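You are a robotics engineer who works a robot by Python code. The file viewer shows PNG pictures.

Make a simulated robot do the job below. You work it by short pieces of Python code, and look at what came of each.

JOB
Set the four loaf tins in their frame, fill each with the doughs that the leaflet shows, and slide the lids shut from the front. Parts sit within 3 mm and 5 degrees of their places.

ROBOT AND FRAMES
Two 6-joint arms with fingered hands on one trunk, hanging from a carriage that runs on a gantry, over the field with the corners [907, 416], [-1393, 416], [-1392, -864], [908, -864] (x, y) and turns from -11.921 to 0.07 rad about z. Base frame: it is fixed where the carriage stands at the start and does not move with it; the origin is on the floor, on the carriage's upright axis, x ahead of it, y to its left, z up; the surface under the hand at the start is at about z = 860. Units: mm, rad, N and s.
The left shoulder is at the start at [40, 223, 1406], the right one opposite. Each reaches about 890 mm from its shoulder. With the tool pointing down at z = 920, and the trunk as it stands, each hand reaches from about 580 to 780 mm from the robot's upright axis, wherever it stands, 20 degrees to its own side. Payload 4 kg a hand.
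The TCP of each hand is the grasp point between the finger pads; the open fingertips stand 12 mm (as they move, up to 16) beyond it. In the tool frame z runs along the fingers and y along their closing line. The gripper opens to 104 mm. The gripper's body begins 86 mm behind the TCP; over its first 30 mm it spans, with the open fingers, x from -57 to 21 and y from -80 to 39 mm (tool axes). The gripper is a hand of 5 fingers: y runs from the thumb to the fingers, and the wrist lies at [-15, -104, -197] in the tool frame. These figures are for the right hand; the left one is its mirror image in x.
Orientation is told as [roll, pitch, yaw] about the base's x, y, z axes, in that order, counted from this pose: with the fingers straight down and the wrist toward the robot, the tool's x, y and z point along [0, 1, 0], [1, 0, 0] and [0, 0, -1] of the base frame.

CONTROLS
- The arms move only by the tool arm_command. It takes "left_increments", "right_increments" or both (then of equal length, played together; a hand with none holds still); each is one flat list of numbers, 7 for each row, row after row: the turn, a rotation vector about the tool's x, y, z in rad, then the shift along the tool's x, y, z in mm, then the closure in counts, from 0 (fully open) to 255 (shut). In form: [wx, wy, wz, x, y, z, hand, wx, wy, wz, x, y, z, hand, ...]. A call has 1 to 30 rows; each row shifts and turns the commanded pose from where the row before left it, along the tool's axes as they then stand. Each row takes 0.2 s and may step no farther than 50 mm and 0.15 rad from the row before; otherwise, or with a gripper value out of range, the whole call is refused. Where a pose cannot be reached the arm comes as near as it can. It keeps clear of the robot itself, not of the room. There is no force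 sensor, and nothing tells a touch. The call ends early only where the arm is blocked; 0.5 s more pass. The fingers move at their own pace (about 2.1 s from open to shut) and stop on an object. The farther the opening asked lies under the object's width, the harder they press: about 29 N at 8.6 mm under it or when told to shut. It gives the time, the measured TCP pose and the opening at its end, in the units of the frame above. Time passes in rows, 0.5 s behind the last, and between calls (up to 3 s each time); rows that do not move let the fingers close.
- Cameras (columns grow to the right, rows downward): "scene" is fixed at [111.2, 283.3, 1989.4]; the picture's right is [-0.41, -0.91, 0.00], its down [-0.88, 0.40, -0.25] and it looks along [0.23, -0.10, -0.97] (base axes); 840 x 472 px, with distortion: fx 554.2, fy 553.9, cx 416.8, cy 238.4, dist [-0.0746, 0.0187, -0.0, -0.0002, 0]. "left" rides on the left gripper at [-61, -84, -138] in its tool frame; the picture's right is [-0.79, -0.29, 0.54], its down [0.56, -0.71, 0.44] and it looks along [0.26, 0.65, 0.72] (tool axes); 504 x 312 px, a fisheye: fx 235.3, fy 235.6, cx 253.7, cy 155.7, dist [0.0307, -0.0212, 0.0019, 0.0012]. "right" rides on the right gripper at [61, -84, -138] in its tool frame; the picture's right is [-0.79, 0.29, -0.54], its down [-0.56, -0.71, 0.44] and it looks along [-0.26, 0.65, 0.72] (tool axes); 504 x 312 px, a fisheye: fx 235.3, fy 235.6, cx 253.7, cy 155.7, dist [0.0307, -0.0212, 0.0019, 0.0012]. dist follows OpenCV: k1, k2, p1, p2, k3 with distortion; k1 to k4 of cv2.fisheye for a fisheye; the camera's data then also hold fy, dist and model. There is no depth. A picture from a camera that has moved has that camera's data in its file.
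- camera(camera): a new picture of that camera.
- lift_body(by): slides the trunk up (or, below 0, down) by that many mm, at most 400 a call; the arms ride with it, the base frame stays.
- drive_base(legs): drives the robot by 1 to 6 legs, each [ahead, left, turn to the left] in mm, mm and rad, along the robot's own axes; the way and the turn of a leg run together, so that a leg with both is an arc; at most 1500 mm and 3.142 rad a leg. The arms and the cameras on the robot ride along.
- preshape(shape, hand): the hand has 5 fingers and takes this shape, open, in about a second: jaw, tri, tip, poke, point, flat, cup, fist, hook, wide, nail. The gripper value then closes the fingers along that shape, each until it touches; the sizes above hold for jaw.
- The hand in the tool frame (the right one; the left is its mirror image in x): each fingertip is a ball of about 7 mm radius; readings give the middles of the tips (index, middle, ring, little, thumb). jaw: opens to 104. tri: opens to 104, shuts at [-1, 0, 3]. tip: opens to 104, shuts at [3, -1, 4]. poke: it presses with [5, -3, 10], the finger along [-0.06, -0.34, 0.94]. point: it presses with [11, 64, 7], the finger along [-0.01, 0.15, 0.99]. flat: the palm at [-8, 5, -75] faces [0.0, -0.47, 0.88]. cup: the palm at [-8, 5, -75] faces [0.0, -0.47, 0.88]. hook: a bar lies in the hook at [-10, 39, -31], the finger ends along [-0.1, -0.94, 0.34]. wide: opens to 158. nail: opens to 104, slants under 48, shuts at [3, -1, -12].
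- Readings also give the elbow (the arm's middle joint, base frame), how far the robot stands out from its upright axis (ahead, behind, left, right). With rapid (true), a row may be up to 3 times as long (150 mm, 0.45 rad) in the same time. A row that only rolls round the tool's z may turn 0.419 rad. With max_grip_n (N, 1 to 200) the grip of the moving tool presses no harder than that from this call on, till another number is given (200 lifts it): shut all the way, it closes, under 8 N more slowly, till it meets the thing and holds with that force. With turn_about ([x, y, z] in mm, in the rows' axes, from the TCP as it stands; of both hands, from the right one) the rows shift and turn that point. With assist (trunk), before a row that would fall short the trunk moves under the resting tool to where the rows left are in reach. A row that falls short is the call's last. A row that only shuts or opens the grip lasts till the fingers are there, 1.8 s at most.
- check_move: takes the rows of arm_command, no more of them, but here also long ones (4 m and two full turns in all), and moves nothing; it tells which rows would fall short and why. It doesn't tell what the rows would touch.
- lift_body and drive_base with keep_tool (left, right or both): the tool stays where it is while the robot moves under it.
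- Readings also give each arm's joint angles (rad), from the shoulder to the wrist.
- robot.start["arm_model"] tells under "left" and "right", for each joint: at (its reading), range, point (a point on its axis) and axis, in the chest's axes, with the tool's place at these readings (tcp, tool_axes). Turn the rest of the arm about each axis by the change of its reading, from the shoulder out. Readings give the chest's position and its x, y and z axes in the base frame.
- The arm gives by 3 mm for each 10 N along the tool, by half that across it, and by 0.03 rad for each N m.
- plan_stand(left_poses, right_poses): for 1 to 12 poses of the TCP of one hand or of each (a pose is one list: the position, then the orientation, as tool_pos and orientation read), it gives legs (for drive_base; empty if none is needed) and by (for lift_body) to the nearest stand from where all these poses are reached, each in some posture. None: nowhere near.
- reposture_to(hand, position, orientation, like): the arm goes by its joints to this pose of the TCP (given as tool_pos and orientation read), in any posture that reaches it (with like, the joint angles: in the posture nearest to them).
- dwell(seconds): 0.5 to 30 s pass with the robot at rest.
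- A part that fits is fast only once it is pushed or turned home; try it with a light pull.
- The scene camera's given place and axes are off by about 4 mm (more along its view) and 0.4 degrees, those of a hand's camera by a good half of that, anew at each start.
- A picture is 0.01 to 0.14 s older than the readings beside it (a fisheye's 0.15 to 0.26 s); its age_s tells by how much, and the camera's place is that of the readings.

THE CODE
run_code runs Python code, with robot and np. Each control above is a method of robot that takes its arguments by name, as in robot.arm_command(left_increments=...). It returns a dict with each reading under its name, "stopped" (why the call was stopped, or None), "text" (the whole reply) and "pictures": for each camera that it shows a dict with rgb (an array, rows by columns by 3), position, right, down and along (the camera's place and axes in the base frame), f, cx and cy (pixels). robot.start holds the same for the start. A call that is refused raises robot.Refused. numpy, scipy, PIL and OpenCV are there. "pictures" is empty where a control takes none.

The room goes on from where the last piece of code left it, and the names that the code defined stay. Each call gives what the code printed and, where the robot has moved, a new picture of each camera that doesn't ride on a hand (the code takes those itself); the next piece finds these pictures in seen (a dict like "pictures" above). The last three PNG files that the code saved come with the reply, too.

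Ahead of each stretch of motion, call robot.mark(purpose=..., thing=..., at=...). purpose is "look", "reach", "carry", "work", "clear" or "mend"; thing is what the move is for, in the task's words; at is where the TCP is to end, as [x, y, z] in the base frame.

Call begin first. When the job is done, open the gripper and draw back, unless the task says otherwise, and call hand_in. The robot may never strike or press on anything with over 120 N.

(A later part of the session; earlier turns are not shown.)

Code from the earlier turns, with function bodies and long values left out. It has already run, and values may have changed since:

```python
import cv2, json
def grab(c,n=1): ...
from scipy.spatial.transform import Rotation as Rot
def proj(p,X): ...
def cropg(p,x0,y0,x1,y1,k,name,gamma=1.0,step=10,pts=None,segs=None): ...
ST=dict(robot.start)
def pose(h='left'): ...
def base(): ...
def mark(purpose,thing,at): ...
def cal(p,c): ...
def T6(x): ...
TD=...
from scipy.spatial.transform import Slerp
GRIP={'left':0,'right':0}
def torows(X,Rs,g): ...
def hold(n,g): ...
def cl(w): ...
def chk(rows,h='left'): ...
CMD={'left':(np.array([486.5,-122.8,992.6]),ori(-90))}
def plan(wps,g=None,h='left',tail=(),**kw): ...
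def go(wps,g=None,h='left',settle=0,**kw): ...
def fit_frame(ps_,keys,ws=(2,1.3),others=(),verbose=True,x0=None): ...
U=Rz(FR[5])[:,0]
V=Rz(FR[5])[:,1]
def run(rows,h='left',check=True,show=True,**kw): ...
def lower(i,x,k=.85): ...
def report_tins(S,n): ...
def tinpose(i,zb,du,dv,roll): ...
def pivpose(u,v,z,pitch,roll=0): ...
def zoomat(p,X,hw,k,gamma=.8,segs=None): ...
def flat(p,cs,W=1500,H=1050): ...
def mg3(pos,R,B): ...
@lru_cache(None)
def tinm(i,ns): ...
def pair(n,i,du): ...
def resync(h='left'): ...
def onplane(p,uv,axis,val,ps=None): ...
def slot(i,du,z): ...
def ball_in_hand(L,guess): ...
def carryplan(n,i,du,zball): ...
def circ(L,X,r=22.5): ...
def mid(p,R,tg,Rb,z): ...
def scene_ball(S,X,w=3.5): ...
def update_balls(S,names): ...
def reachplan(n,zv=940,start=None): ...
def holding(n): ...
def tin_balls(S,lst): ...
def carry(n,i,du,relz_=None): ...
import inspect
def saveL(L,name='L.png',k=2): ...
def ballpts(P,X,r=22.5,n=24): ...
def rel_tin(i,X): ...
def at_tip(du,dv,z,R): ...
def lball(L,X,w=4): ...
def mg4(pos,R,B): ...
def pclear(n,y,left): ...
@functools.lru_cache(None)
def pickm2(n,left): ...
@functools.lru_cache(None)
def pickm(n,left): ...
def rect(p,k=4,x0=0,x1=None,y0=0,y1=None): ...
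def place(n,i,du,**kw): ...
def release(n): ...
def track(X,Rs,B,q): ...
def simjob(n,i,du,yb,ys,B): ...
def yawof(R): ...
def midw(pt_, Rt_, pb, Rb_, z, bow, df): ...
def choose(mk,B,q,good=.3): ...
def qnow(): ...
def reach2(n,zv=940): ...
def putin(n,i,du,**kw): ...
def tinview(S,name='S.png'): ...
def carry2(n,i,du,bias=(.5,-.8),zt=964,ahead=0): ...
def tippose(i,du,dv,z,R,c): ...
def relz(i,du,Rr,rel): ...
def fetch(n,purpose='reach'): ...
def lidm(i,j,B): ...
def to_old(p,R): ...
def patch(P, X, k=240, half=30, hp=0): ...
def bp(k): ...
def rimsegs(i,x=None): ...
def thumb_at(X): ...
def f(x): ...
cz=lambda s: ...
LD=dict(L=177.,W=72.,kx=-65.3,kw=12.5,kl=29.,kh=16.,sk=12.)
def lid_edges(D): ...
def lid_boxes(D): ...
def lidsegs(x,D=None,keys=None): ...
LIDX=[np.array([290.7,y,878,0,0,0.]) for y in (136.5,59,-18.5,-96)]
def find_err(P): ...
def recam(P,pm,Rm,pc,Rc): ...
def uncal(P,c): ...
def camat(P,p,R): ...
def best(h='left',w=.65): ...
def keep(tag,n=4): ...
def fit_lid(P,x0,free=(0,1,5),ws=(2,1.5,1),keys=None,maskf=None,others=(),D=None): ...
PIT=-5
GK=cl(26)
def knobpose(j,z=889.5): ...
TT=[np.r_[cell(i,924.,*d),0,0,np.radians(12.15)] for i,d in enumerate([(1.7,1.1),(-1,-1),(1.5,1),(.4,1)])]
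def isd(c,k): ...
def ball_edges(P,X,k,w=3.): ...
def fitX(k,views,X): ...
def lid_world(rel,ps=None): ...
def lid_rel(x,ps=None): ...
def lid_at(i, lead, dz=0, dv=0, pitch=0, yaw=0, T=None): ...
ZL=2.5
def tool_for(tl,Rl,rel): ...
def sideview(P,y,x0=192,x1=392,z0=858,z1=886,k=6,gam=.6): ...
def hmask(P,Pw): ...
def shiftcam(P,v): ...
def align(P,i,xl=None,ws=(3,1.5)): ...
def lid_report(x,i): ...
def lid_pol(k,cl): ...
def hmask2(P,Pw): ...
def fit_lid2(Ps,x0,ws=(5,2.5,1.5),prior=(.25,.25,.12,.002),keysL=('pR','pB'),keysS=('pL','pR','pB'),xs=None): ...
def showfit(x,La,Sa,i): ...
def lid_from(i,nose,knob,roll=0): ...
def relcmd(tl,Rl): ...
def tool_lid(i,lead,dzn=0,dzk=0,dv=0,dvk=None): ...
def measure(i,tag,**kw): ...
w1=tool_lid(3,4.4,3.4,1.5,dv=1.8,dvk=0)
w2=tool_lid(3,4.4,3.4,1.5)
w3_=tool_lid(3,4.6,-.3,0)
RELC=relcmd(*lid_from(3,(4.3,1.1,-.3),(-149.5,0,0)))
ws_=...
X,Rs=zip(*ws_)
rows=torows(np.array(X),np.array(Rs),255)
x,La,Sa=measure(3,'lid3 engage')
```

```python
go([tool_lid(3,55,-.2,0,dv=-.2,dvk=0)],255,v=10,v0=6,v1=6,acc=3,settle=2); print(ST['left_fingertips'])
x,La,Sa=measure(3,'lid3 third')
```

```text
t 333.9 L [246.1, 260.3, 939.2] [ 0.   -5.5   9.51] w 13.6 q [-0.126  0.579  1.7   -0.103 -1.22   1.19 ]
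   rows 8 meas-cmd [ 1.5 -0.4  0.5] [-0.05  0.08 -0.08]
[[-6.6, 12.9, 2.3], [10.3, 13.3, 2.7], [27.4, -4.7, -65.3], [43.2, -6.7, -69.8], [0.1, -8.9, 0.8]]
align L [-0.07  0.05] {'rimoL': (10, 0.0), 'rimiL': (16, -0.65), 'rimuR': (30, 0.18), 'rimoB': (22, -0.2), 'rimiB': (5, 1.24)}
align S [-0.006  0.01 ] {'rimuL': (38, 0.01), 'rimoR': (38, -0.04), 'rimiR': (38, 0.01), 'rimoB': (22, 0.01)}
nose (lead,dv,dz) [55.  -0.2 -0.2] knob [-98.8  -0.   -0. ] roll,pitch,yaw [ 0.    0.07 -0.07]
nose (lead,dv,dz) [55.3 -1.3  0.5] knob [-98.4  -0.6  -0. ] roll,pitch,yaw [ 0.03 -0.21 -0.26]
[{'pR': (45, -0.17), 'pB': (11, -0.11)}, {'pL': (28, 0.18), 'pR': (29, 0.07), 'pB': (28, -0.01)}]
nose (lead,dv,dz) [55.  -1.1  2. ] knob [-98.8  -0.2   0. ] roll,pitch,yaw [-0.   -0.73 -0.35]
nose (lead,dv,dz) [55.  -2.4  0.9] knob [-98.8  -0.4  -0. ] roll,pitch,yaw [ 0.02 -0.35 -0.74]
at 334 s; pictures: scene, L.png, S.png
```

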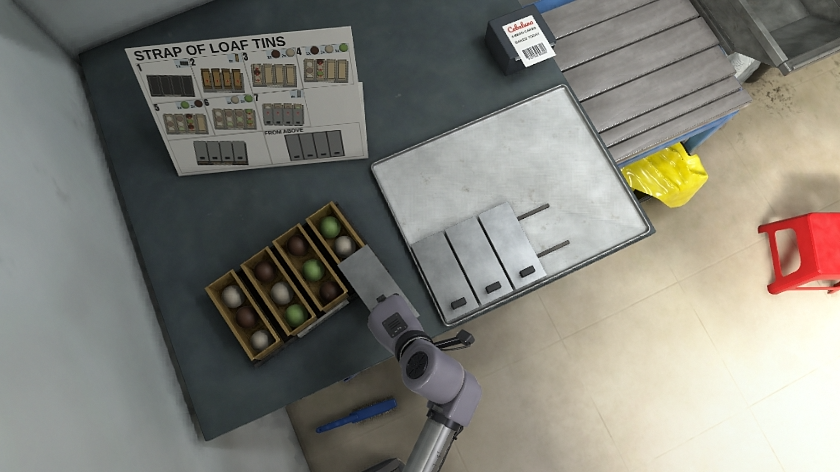

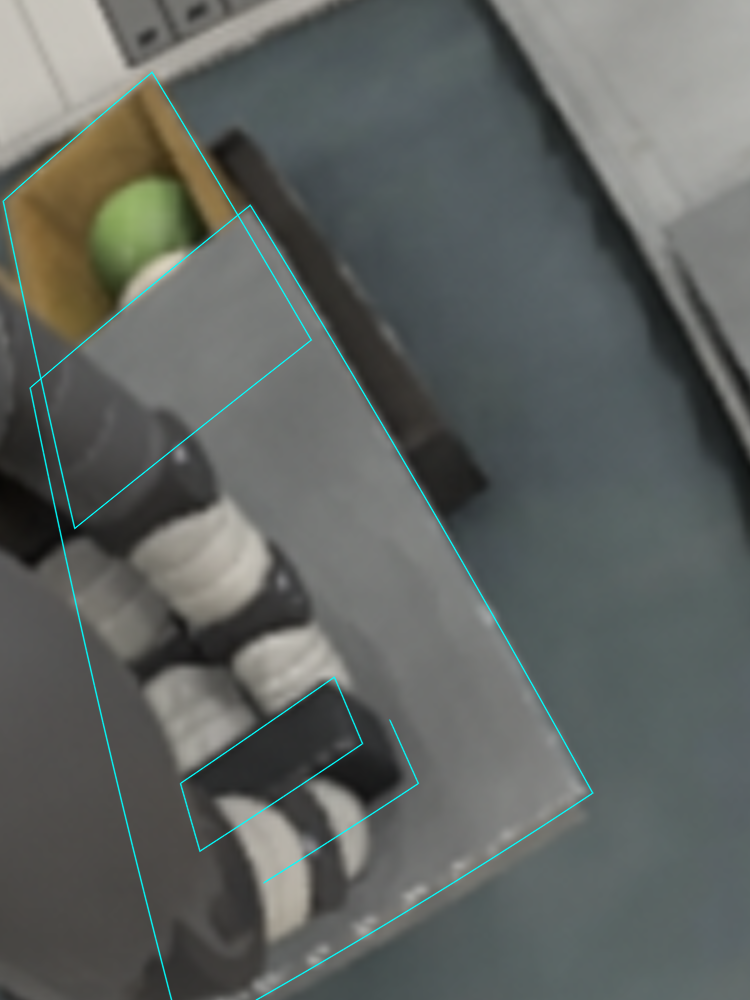

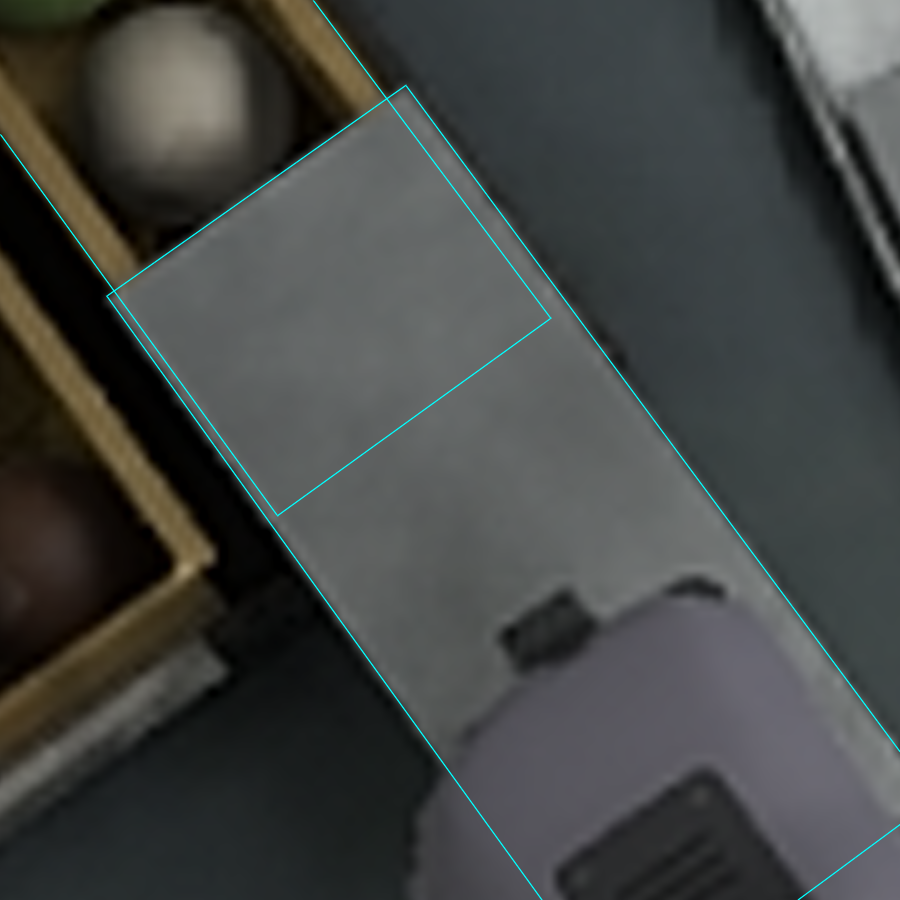

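```python
go([tool_lid(3,175,0,0.3,dv=0,dvk=-.2)],255,v=20,v0=8,v1=2.5,acc=4,settle=2); print(ST['left_fingertips'])
L=keep('lid3 shut',6); S=cal(grab('scene',12),'scene'); x0=lid_world(RELC,CMD['left'])
x,info=fit_lid2([S],x0,prior=(2,1,.1,.002)); lid_report(x,3); print(info)
cropg(L,200,50,370,270,5,'L.png',step=0)
cropg(S,295,190,395,300,9,'S.png',step=0,gamma=.8,segs=rimsegs(3,TT[3]))
report_tins(S,3); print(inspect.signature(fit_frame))
```

```text
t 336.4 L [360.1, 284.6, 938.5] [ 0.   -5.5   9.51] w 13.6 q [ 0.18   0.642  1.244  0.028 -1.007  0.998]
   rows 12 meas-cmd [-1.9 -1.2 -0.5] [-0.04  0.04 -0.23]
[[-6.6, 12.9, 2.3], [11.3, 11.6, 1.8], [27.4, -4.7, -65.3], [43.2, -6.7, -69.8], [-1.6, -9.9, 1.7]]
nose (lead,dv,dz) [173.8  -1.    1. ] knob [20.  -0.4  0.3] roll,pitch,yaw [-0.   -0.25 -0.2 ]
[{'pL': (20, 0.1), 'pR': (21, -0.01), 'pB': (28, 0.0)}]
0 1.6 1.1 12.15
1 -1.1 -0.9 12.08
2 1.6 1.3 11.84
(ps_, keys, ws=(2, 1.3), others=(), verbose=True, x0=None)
at 336 s; pictures: scene, L.png, S.png
```

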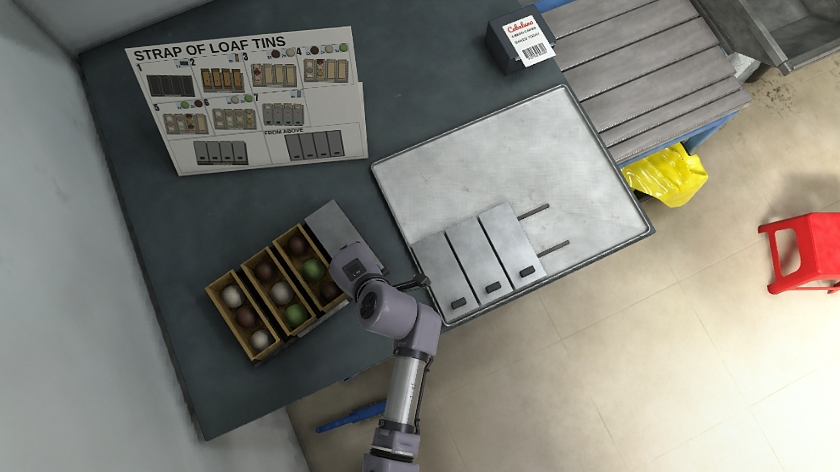

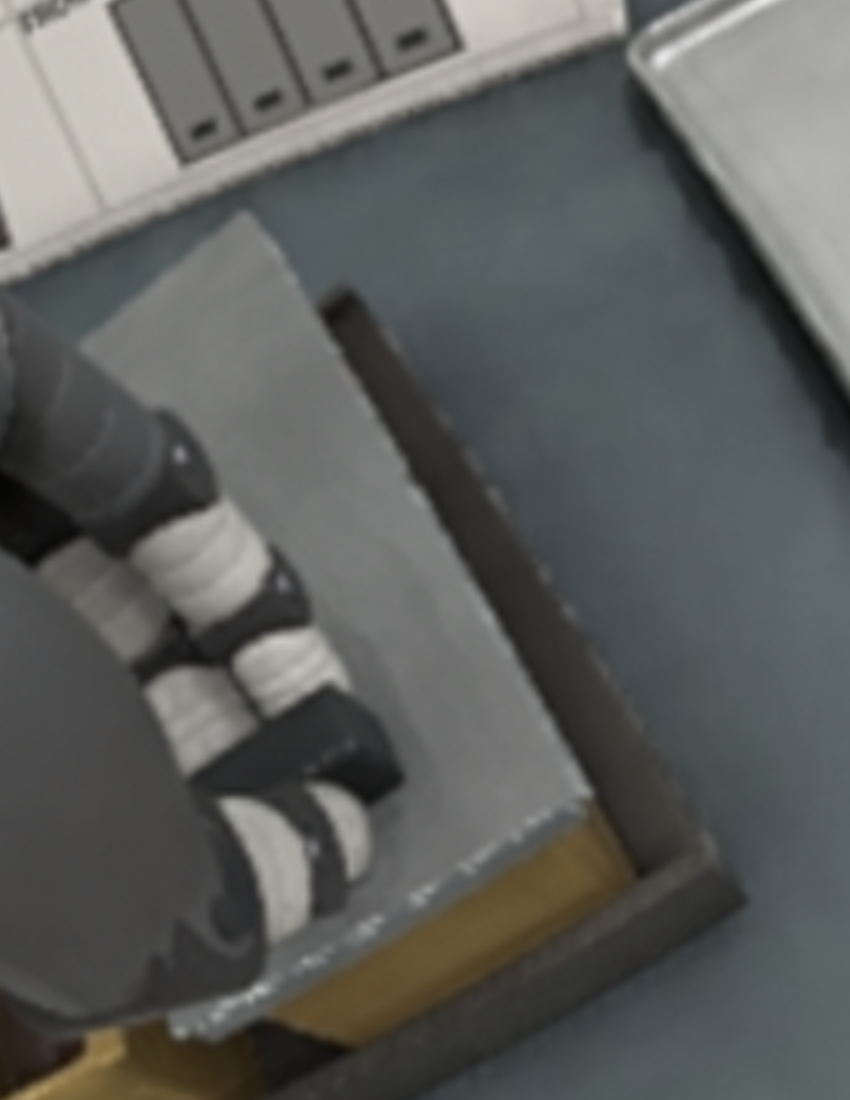

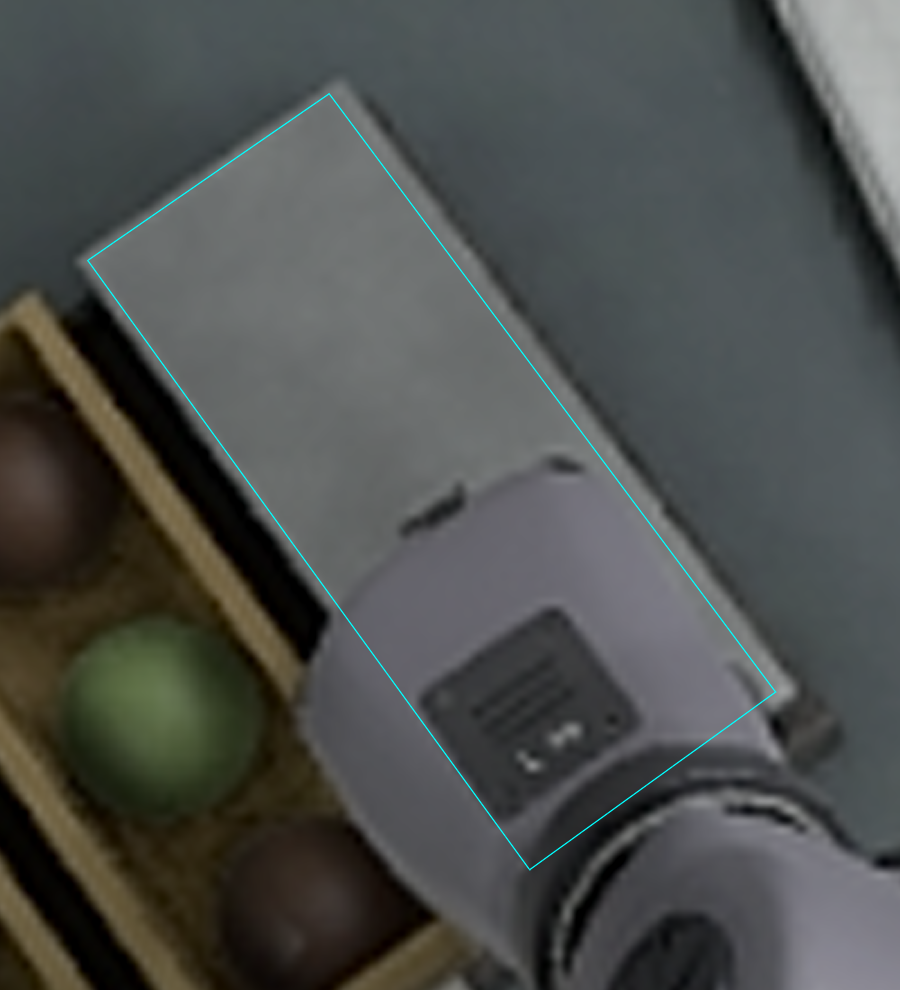

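```python
import inspect
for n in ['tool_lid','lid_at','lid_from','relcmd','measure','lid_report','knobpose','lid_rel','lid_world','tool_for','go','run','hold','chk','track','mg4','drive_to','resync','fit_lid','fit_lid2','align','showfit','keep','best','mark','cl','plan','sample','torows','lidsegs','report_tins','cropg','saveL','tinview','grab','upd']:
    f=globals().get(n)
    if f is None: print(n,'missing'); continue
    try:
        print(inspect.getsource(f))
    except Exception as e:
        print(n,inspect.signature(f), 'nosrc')
print(LIDX,LD,TT,GK,PIT)
print(CMD['left'],GRIP,base())
```

```text
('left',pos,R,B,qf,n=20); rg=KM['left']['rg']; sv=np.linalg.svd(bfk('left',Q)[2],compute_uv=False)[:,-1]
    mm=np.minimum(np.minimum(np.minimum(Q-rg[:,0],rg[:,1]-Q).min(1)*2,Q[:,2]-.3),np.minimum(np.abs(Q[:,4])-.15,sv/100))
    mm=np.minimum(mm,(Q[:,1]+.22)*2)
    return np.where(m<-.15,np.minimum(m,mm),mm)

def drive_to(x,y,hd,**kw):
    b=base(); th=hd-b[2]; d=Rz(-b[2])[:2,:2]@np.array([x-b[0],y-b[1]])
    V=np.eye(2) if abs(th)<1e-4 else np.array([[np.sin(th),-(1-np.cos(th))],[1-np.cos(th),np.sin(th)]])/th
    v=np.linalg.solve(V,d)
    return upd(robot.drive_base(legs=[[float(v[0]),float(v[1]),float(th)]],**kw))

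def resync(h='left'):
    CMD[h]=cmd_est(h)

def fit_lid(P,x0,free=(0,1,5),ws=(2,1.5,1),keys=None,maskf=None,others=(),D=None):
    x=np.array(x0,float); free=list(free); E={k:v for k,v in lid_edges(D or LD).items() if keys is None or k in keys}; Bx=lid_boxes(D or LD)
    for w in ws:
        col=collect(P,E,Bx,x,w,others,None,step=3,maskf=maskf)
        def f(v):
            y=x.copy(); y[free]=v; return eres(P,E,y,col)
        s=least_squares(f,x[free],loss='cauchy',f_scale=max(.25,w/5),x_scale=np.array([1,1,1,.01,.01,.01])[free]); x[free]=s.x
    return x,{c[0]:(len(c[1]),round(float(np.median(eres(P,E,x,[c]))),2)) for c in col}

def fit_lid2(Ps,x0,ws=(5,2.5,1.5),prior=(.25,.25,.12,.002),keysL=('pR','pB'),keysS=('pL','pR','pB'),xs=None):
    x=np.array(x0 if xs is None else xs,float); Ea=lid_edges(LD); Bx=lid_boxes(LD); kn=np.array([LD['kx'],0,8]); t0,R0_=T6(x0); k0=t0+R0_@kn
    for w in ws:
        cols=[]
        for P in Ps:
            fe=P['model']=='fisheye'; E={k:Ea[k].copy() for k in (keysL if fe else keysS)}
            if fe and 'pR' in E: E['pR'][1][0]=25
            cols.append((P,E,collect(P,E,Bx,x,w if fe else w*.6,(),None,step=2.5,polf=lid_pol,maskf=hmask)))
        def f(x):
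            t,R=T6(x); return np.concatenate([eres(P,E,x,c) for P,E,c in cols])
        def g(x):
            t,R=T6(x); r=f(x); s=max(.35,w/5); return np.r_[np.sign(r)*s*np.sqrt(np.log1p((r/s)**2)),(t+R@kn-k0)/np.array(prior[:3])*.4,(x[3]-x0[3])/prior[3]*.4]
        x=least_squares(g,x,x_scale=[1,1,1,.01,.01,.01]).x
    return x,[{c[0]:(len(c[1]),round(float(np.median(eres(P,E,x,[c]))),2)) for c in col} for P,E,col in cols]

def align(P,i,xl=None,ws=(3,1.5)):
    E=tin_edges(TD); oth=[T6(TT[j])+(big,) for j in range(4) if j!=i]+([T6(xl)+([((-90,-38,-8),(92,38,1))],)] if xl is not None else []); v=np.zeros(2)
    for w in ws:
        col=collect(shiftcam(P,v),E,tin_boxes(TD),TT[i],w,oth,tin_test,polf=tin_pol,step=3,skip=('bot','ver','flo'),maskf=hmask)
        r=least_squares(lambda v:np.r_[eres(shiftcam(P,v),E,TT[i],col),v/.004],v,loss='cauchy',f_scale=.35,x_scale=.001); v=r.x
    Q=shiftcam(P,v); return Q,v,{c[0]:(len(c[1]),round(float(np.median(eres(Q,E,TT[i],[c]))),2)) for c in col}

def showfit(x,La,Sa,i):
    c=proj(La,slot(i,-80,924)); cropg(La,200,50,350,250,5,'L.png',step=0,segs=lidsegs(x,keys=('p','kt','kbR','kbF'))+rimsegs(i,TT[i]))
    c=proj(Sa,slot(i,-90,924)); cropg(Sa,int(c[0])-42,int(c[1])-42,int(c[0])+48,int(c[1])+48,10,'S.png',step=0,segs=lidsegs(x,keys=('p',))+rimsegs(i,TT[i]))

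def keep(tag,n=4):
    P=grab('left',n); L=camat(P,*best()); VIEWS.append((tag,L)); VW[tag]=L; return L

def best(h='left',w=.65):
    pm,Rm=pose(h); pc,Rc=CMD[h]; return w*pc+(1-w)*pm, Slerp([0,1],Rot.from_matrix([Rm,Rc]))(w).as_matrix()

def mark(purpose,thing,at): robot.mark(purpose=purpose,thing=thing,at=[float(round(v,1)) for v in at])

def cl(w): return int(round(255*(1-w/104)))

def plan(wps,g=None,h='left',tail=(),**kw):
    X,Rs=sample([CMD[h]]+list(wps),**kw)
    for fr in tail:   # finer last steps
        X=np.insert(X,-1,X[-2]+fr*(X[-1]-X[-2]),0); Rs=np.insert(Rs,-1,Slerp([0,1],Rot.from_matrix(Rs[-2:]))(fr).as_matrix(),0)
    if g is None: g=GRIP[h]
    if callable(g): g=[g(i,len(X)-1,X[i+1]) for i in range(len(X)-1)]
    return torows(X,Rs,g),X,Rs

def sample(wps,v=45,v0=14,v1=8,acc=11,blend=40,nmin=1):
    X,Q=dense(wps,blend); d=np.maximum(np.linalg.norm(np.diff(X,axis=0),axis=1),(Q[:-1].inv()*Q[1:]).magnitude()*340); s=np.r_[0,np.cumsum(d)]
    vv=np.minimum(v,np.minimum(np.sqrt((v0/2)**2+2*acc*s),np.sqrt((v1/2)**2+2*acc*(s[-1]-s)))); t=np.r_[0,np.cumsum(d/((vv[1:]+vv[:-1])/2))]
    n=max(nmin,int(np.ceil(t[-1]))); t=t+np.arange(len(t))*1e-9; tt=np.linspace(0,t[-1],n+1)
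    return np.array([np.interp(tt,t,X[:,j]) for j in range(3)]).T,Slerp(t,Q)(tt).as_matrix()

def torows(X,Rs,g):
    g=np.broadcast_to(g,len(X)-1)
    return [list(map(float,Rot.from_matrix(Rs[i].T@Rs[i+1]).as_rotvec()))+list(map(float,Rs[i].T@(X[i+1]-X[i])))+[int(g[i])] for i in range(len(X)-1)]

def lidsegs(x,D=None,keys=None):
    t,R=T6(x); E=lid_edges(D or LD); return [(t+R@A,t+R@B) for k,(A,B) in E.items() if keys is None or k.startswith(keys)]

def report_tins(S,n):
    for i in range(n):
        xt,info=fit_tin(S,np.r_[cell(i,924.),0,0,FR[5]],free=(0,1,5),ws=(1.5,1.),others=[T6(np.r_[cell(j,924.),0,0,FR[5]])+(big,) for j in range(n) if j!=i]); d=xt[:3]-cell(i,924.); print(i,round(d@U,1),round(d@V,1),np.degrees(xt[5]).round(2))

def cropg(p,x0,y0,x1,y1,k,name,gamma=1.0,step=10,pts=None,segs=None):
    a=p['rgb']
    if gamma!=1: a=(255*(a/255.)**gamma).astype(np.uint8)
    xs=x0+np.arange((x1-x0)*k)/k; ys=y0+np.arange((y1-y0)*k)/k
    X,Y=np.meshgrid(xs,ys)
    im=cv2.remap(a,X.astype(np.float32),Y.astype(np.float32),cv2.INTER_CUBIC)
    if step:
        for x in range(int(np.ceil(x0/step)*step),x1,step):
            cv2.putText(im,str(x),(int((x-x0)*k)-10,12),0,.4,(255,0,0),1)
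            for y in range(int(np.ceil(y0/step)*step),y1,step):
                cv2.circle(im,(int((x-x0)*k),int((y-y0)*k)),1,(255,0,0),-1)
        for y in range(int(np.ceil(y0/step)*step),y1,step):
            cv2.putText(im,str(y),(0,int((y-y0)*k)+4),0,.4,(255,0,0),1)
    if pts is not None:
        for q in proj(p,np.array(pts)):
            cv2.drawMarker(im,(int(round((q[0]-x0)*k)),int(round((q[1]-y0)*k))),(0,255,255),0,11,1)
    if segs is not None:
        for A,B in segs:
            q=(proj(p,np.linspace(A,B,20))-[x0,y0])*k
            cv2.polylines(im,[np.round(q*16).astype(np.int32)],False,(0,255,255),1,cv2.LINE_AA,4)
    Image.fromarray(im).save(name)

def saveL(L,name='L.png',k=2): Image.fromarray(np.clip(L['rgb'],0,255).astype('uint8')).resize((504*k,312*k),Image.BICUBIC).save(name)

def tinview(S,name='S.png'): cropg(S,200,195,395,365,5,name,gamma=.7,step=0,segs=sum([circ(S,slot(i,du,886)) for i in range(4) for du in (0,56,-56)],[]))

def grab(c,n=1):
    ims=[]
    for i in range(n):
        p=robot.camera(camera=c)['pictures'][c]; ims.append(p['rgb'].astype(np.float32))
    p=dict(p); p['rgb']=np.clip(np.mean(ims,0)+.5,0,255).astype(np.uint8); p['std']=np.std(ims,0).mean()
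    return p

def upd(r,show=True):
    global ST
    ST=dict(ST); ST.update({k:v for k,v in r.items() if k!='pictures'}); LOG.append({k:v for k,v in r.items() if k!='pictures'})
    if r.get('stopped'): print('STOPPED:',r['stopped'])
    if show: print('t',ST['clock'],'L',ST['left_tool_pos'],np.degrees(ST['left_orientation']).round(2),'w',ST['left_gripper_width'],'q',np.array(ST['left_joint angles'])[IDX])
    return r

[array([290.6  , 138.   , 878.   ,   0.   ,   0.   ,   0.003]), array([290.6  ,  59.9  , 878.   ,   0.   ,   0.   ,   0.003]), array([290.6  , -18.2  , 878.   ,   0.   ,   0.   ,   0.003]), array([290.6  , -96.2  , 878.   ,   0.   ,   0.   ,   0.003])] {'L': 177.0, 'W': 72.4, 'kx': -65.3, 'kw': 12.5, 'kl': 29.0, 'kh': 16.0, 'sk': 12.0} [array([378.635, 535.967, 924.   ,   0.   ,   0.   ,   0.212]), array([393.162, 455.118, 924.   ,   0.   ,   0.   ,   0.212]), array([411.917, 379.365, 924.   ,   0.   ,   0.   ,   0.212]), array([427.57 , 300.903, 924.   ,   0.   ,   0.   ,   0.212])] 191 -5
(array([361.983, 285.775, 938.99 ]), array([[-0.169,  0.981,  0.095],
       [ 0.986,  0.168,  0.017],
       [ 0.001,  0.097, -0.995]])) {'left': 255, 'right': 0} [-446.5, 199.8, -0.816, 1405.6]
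at 336 s; pictures: none, as the robot has not moved
```

```python
xx,La,Sa=measure(3,'lid3_pre_home')
lid_report(lid_world(RELC,CMD['left']),3)
cropg(Sa,290,230,420,380,7,'S.png',gamma=.8,step=0)
saveL(La,'L.png')
```

```text
align L [0. 0.] {}
align S [0. 0.] {}
nose (lead,dv,dz) [175.   0.   0.] knob [21.2 -0.2  0.3] roll,pitch,yaw [0.   0.11 0.07]
nose (lead,dv,dz) [173.9  -1.1   1.3] knob [20.1 -1.   0.3] roll,pitch,yaw [ 0.02 -0.37 -0.03]
[{'pR': (45, -0.1), 'pB': (20, -0.09)}, {'pL': (20, 0.19), 'pR': (21, 0.09), 'pB': (28, 0.1)}]
nose (lead,dv,dz) [174.8  -1.1  -1.5] knob [21.  -0.4  0.3] roll,pitch,yaw [-0.01  0.68 -0.29]
nose (lead,dv,dz) [175.   -1.7   0.7] knob [21.2 -0.9  0.3] roll,pitch,yaw [ 0.   -0.17 -0.27]
nose (lead,dv,dz) [175.   0.   0.] knob [21.2 -0.2  0.3] roll,pitch,yaw [0.   0.11 0.07]
at 336 s; pictures: S.png, L.png
```

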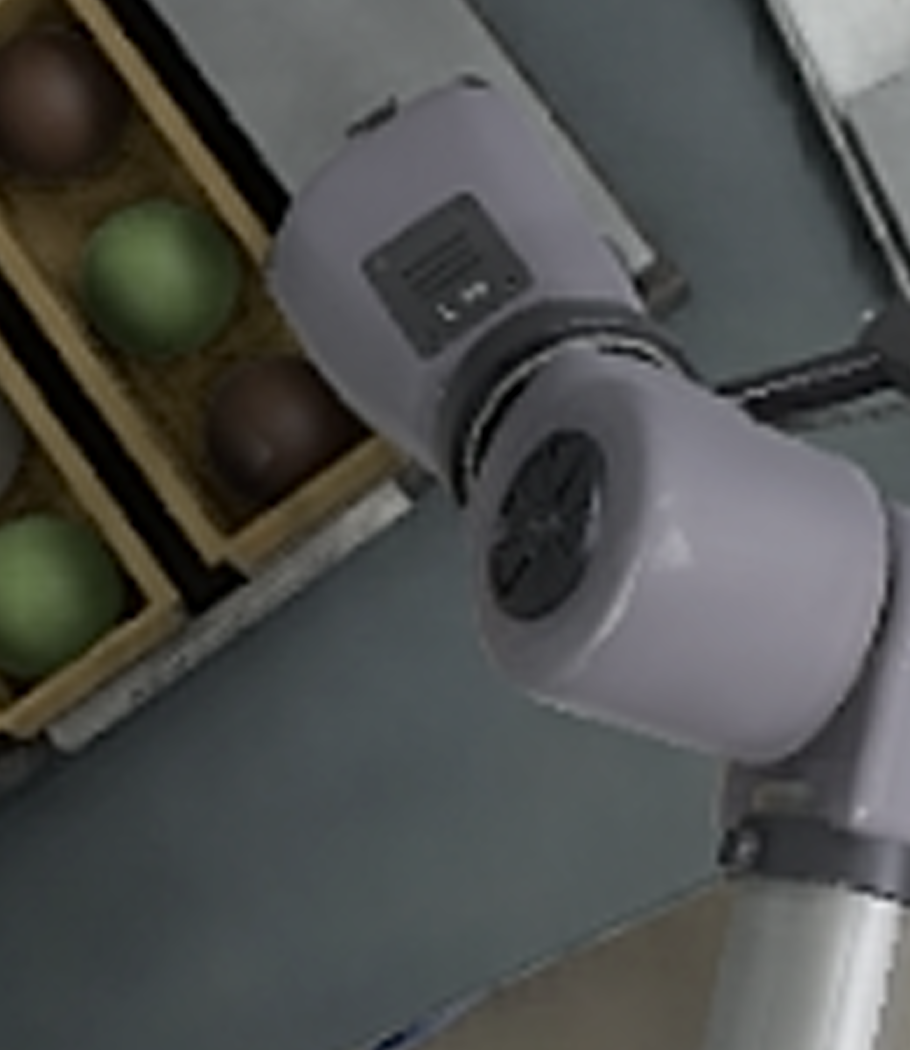

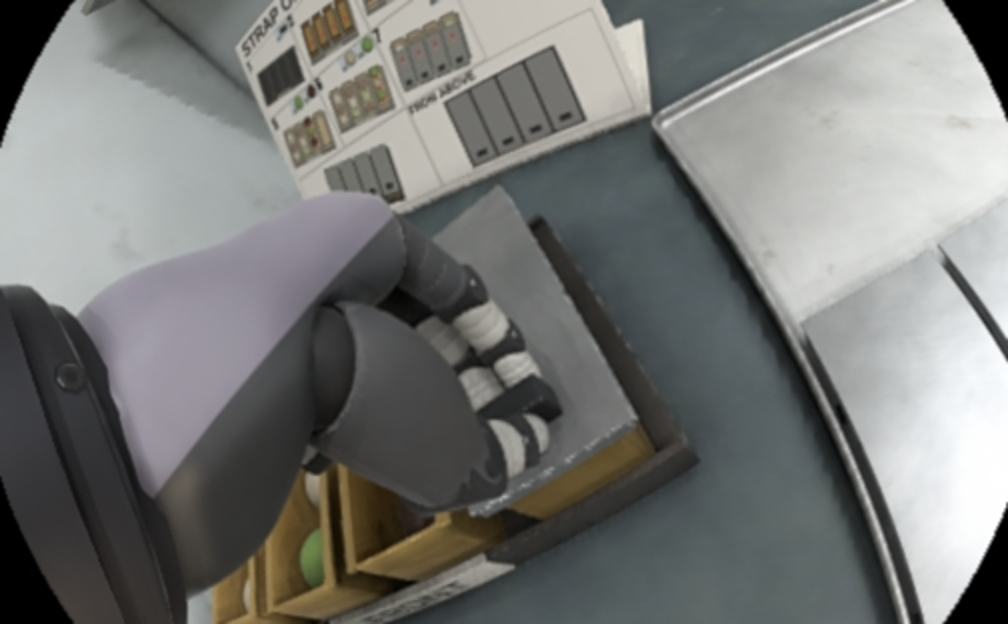

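```python
p0,_=pose()
tp=tool_lid(3,177.5,0,.3,-.3,-.3)
mark('work','lid',tp[0])
r=go([tp],255,v=2,v0=2,v1=2,settle=2)
print('cmd',CMD['left'][0].round(1),'meas-cmd (u,v,z)',[(round(float((pose()[0]-CMD['left'][0])@a),2)) for a in (U,V,np.array([0,0,1.]))],'before',[(round(float((p0-tool_lid(3,175,0,.3,0,-.2)[0])@a),2)) for a in (U,V,np.array([0,0,1.]))])
xx,La2,Sa2=measure(3,'lid3_home')
```

```text
t 337.3 L [362.6, 285.1, 939.0] [ 0.   -5.33  9.57] w 14.1 q [ 0.187  0.642  1.234  0.031 -1.004  0.991]
   rows 4 meas-cmd [-1.8 -1.1  0. ] [-0.07  0.21 -0.09]
cmd [364.4 286.2 939. ] meas-cmd (u,v,z) [-2.04, -0.7, 0.01] before [-2.09, -0.76, -0.49]
align L [0. 0.] {}
align S [0. 0.] {}
nose (lead,dv,dz) [177.5  -0.3   0. ] knob [23.7 -0.3  0.3] roll,pitch,yaw [ 0.    0.11 -0.  ]
nose (lead,dv,dz) [175.2  -0.8   1.6] knob [21.4 -1.   0.3] roll,pitch,yaw [ 0.01 -0.49  0.05]
[{'pR': (45, -0.21), 'pB': (20, -0.12)}, {'pL': (19, 0.17), 'pR': (20, 0.07), 'pB': (28, 0.28)}]
nose (lead,dv,dz) [177.   -0.9  -4.9] knob [23.2 -0.4  0.3] roll,pitch,yaw [-0.01  1.96 -0.2 ]
nose (lead,dv,dz) [177.5  -1.6   0.5] knob [23.7 -0.9  0.3] roll,pitch,yaw [ 0.01 -0.08 -0.27]
at 337 s; pictures: scene, L.png, S.png
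```

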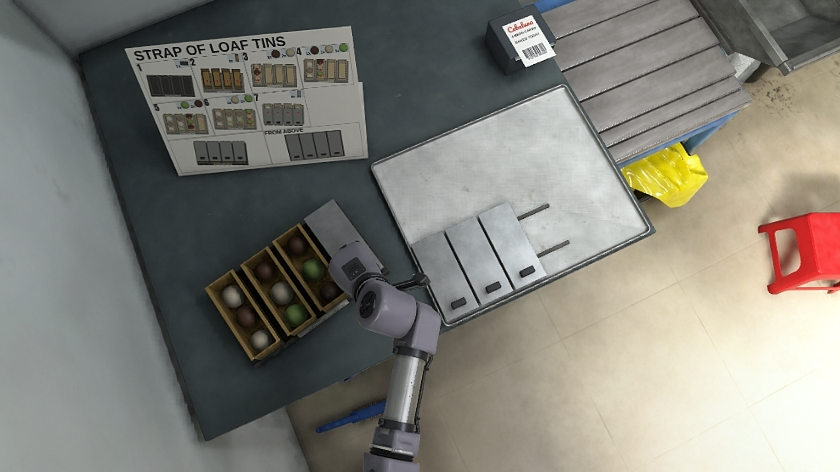

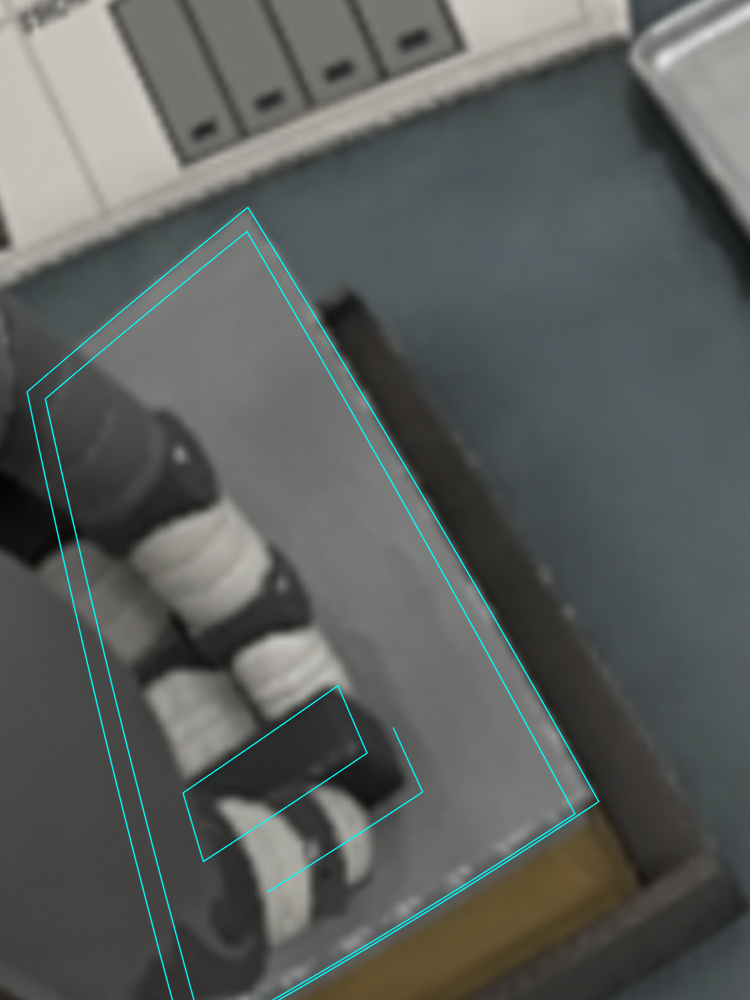

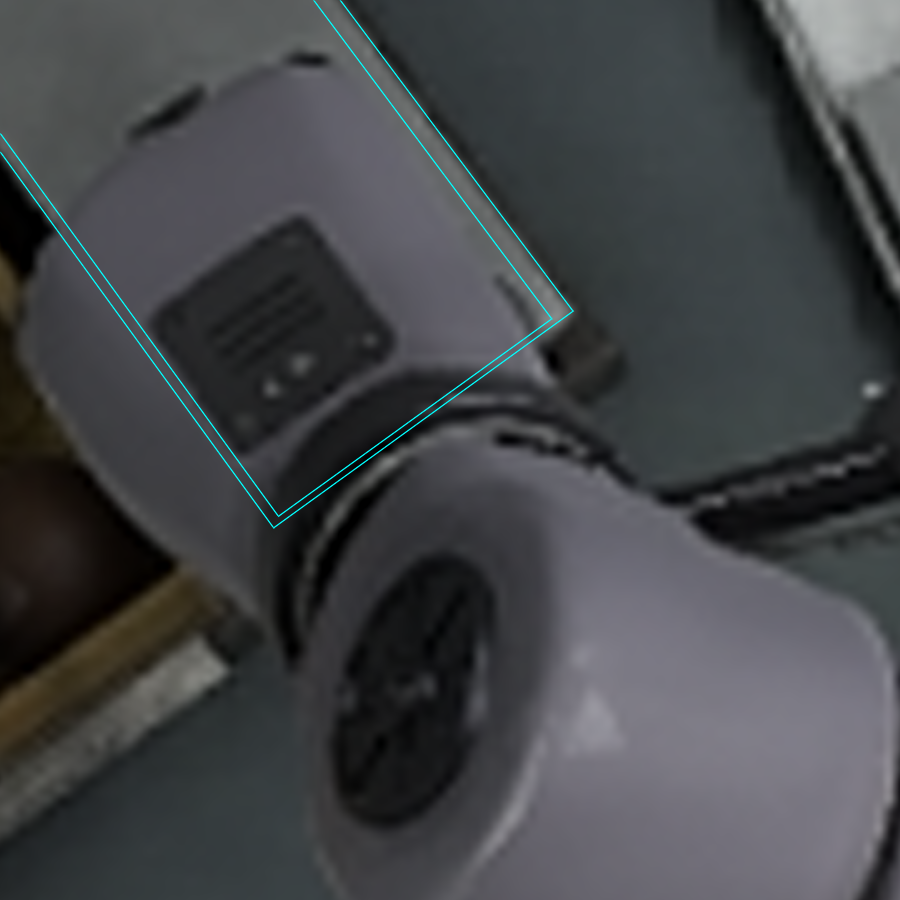

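```python
def prof(P,A,B,n,half=6,step=.25,m=25):
    # mean intensity profile across segment AB (3D), along direction n (3D), in mm
    s=np.arange(-half,half+1e-6,step); base_=np.linspace(A,B,m)
    g=P['rgb'].astype(np.float32).mean(2); out=[]
    for d in s:
        q=proj(P,base_+d*n).astype(np.float32); out.append(cv2.remap(g,q[:,0][None],q[:,1][None],cv2.INTER_CUBIC).mean())
    return s,np.array(out)
def edgepos(s,v,pol=0):
    from scipy.ndimage import gaussian_filter1d as gf
    d=gf(v,2,order=1); a=np.abs(d) if pol==0 else pol*d; k=int(np.argmax(a[3:-3]))+3
    lo=max(0,k-10); hi=min(len(s),k+11); w=np.clip(a[lo:hi]-.4*a[k],0,None); return round(float((s[lo:hi]*w).sum()/w.sum()),2)
t,R=T6(TT[3])
for nm,P in (('before',Sa),('after',Sa2)):
    A=t+R@[88.5,-28,ZL];B=t+R@[88.5,28,ZL]
    s,v=prof(P,A,B,R[:,0]); e1=edgepos(s,v)
    t2,R2=T6(TT[2]); s2,v2=prof(P,t2+R2@[86.75,-25,0],t2+R2@[86.75,25,0],R2[:,0]); e2=edgepos(s2,v2,-1)
    print(nm,'lid nose',e1,'tin2 back',e2)
print(ZL,TD)
cropg(Sa2,285,185,395,295,9,'S.png',gamma=.8,step=0)
cropg(Sa,285,185,395,295,9,'S0.png',gamma=.8,step=0)
```

```text
before lid nose -1.05 tin2 back -0.05
after lid nose -0.17 tin2 back -0.05
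2.5 {'L': 173.5, 'W': np.float64(66.24247822996735), 'Wb': 56, 'ti': 1.7, 'te': 2.5, 'H': 55, 'fl': np.float64(2.3986615495401313), 'tf': 1.5}
at 337 s; pictures: S.png, S0.png
```

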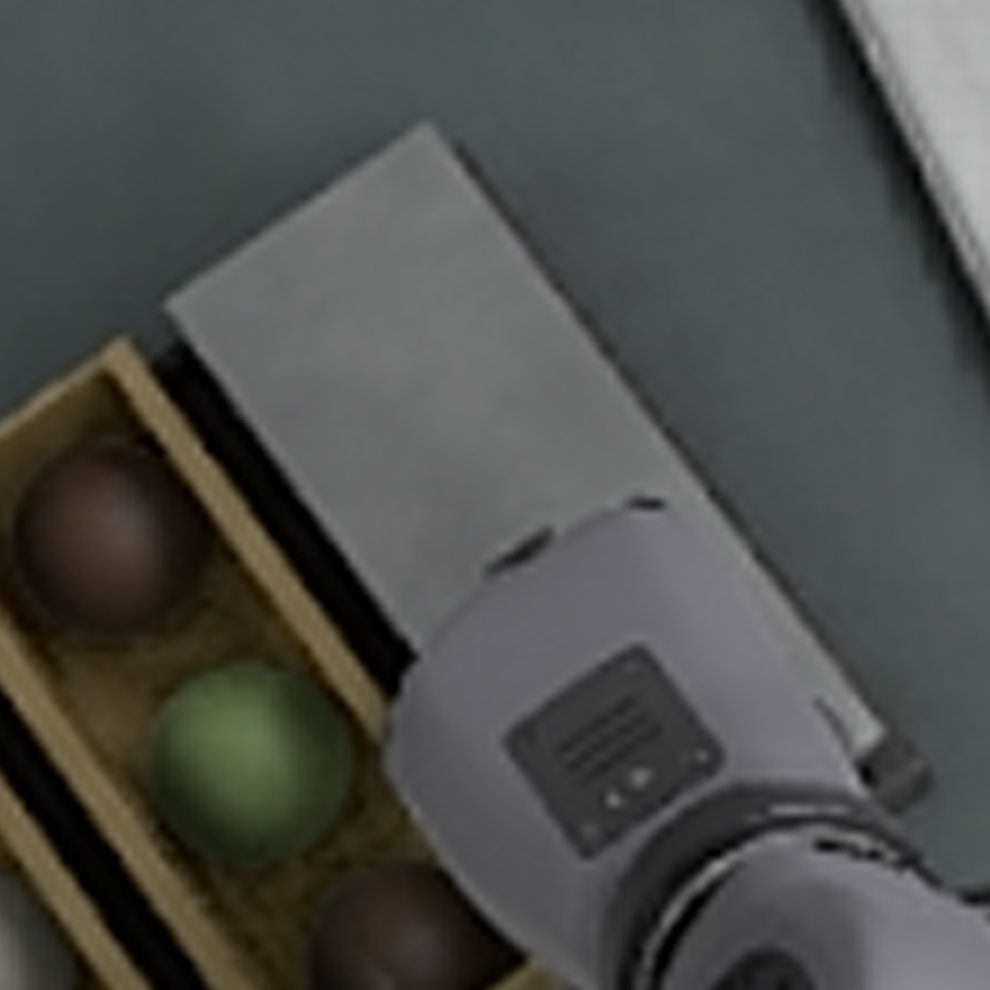

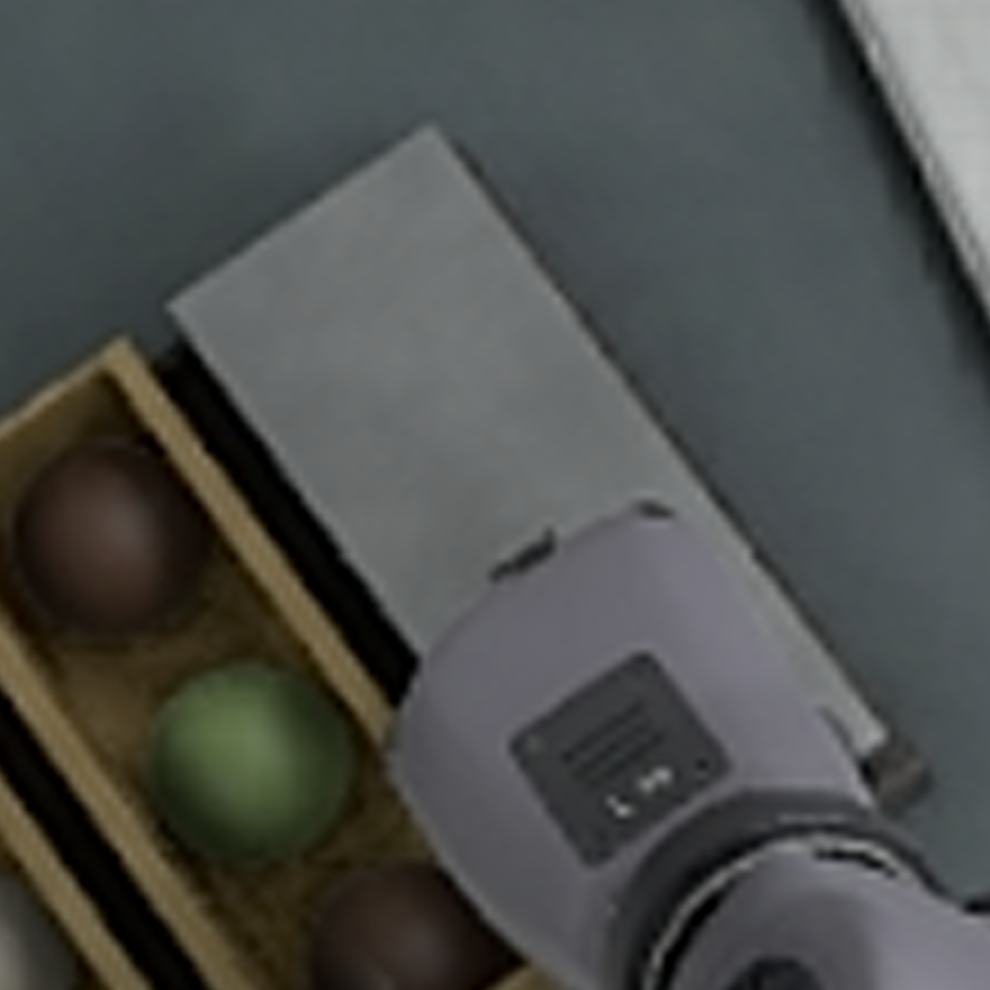

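```python
for j in range(3):
    x,info=fit_lid(Sa2,LIDX[j],keys=('pL','pR','pB','pF')); print(j,x.round(3),info)
print(list(lid_edges(LD).keys()))
c=proj(Sa2,LIDX[2][:3]); cropg(Sa2,int(c[0])-110,int(c[1])-60,int(c[0])+70,int(c[1])+90,6,'S.png',step=0,segs=sum([lidsegs(LIDX[j],keys=('p','kt')) for j in range(3)],[]))
print(knobpose(2,891.3), qnow())
```

```text
0 [291.076 138.011 878.      0.      0.      0.002] {'pL': (53, 0.11), 'pR': (59, -0.09), 'pB': (24, -0.26), 'pF': (24, 0.09)}
1 [290.816  59.868 878.      0.      0.      0.002] {'pL': (59, 0.1), 'pR': (59, -0.1), 'pB': (21, 0.5), 'pF': (24, -0.0)}
2 [290.675 -18.009 878.      0.      0.      0.003] {'pL': (59, -0.09), 'pR': (59, 0.1), 'pB': (24, 0.2), 'pF': (24, -0.1)}
['pL', 'ktL', 'kbL', 'kvBL', 'kvFL', 'pR', 'ktR', 'kbR', 'kvBR', 'kvFR', 'pB', 'pF', 'ktB', 'kbB', 'ktF', 'kbF']
(array([225.002, -19.172, 891.3  ]), array([[-0.003,  0.996,  0.087],
       [ 1.   ,  0.003,  0.   ],
       [ 0.   ,  0.087, -0.996]])) [ 0.187  0.642  1.234  0.031 -1.004  0.991]
at 337 s; pictures: S.png
```

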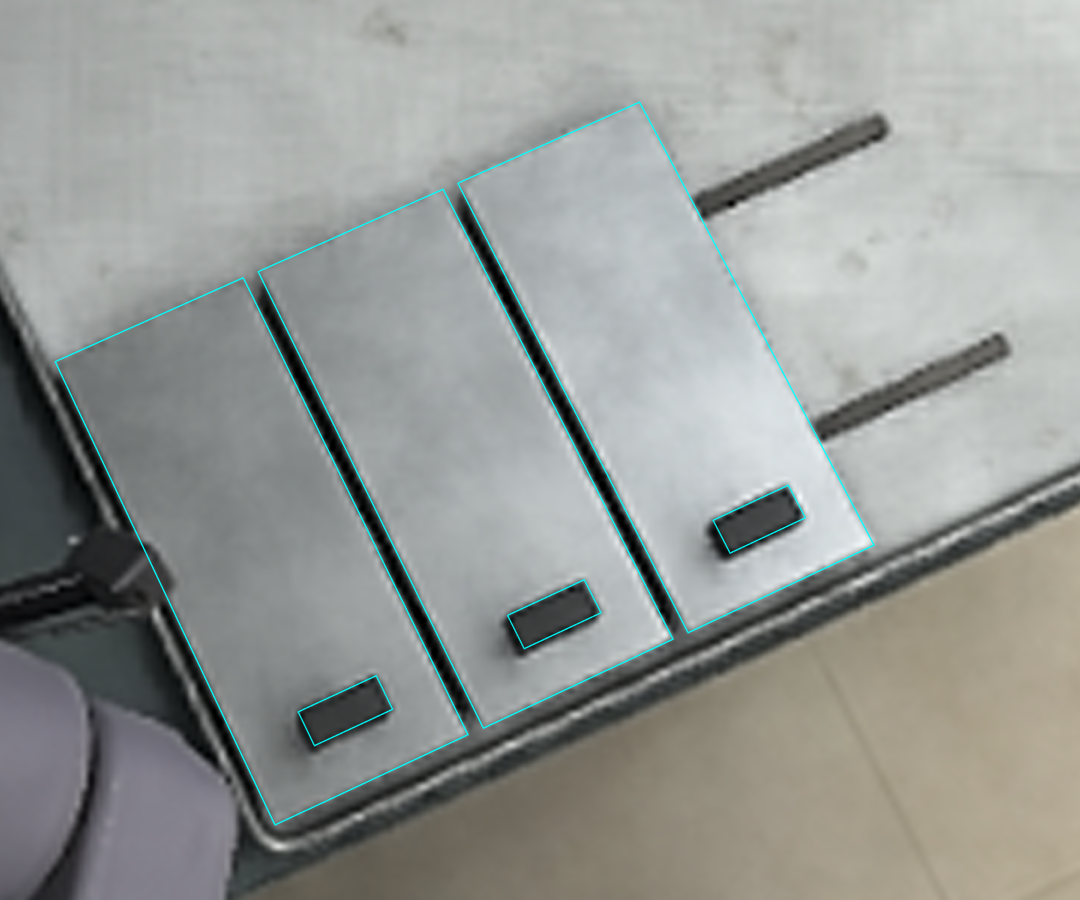

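```python
def knobpose2(j,z=891.0):
    p,R=knobpose(j,z); return p+[-1.8,0,0],R
def release_rows():
    pc,Rc=CMD['left']; d=Rc.T@np.array([0,0,1.]); 
    return [[0.,0.,0.]+list(map(float,d*.5-Rc.T@U*.8))+[GK],[0.,0.,0.]+list(map(float,d*1.0))+[GK]]
pc,Rc=CMD['left']; kp,kR=knobpose2(2)
mark('clear','lid',pc+[0,0,25])
r=run(release_rows())
pc,Rc=CMD['left']
wps=[(pc+[0,0,30],Rc),(np.r_[pc[:2]*.6+kp[:2]*.4,968],Slerp([0,1],Rot.from_matrix([Rc,kR]))(.4).as_matrix()),(kp+[0,0,50],kR),(kp+[0,0,22],kR)]
rows,X,Rs=plan(wps,GK,v0=10,v1=8,tail=(.6,))
print(chk(rows)[0],len(rows)); m,Q=track(X,Rs,base(),qnow()); print(m.min(0).round(2))
mark('reach','lid',kp)
r=run(rows+hold(1,GK))
L=keep('lid2_pre',4); S53=cal(grab('scene',10),'scene')
cropg(L,150,30,400,280,4,'L.png',step=0,segs=lidsegs(LIDX[2],keys=('p','kt','kb')))
cropg(S53,285,185,415,335,7,'S.png',gamma=.8,step=0)
```

```text
t 339.0 L [364.4, 284.1, 939.0] [-0.11 -5.5   9.63] w 27.8 q [ 0.185  0.644  1.237  0.03  -1.004  0.993]
   rows 2 meas-cmd [ 0.7 -1.9 -1.5] [-0.15  0.02 -0.05]
True 13
[9.   0.38 0.78 0.86 0.74]
t 342.1 L [222.2, -18.1, 913.4] [-0.06 -4.81  0.29] w 25.3 q [ 0.438 -0.023  1.094 -0.618 -1.073  1.002]
   rows 14 meas-cmd [-1.   1.1  0.4] [-0.06  0.19  0.13]
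at 342 s; pictures: scene, L.png, S.png
```

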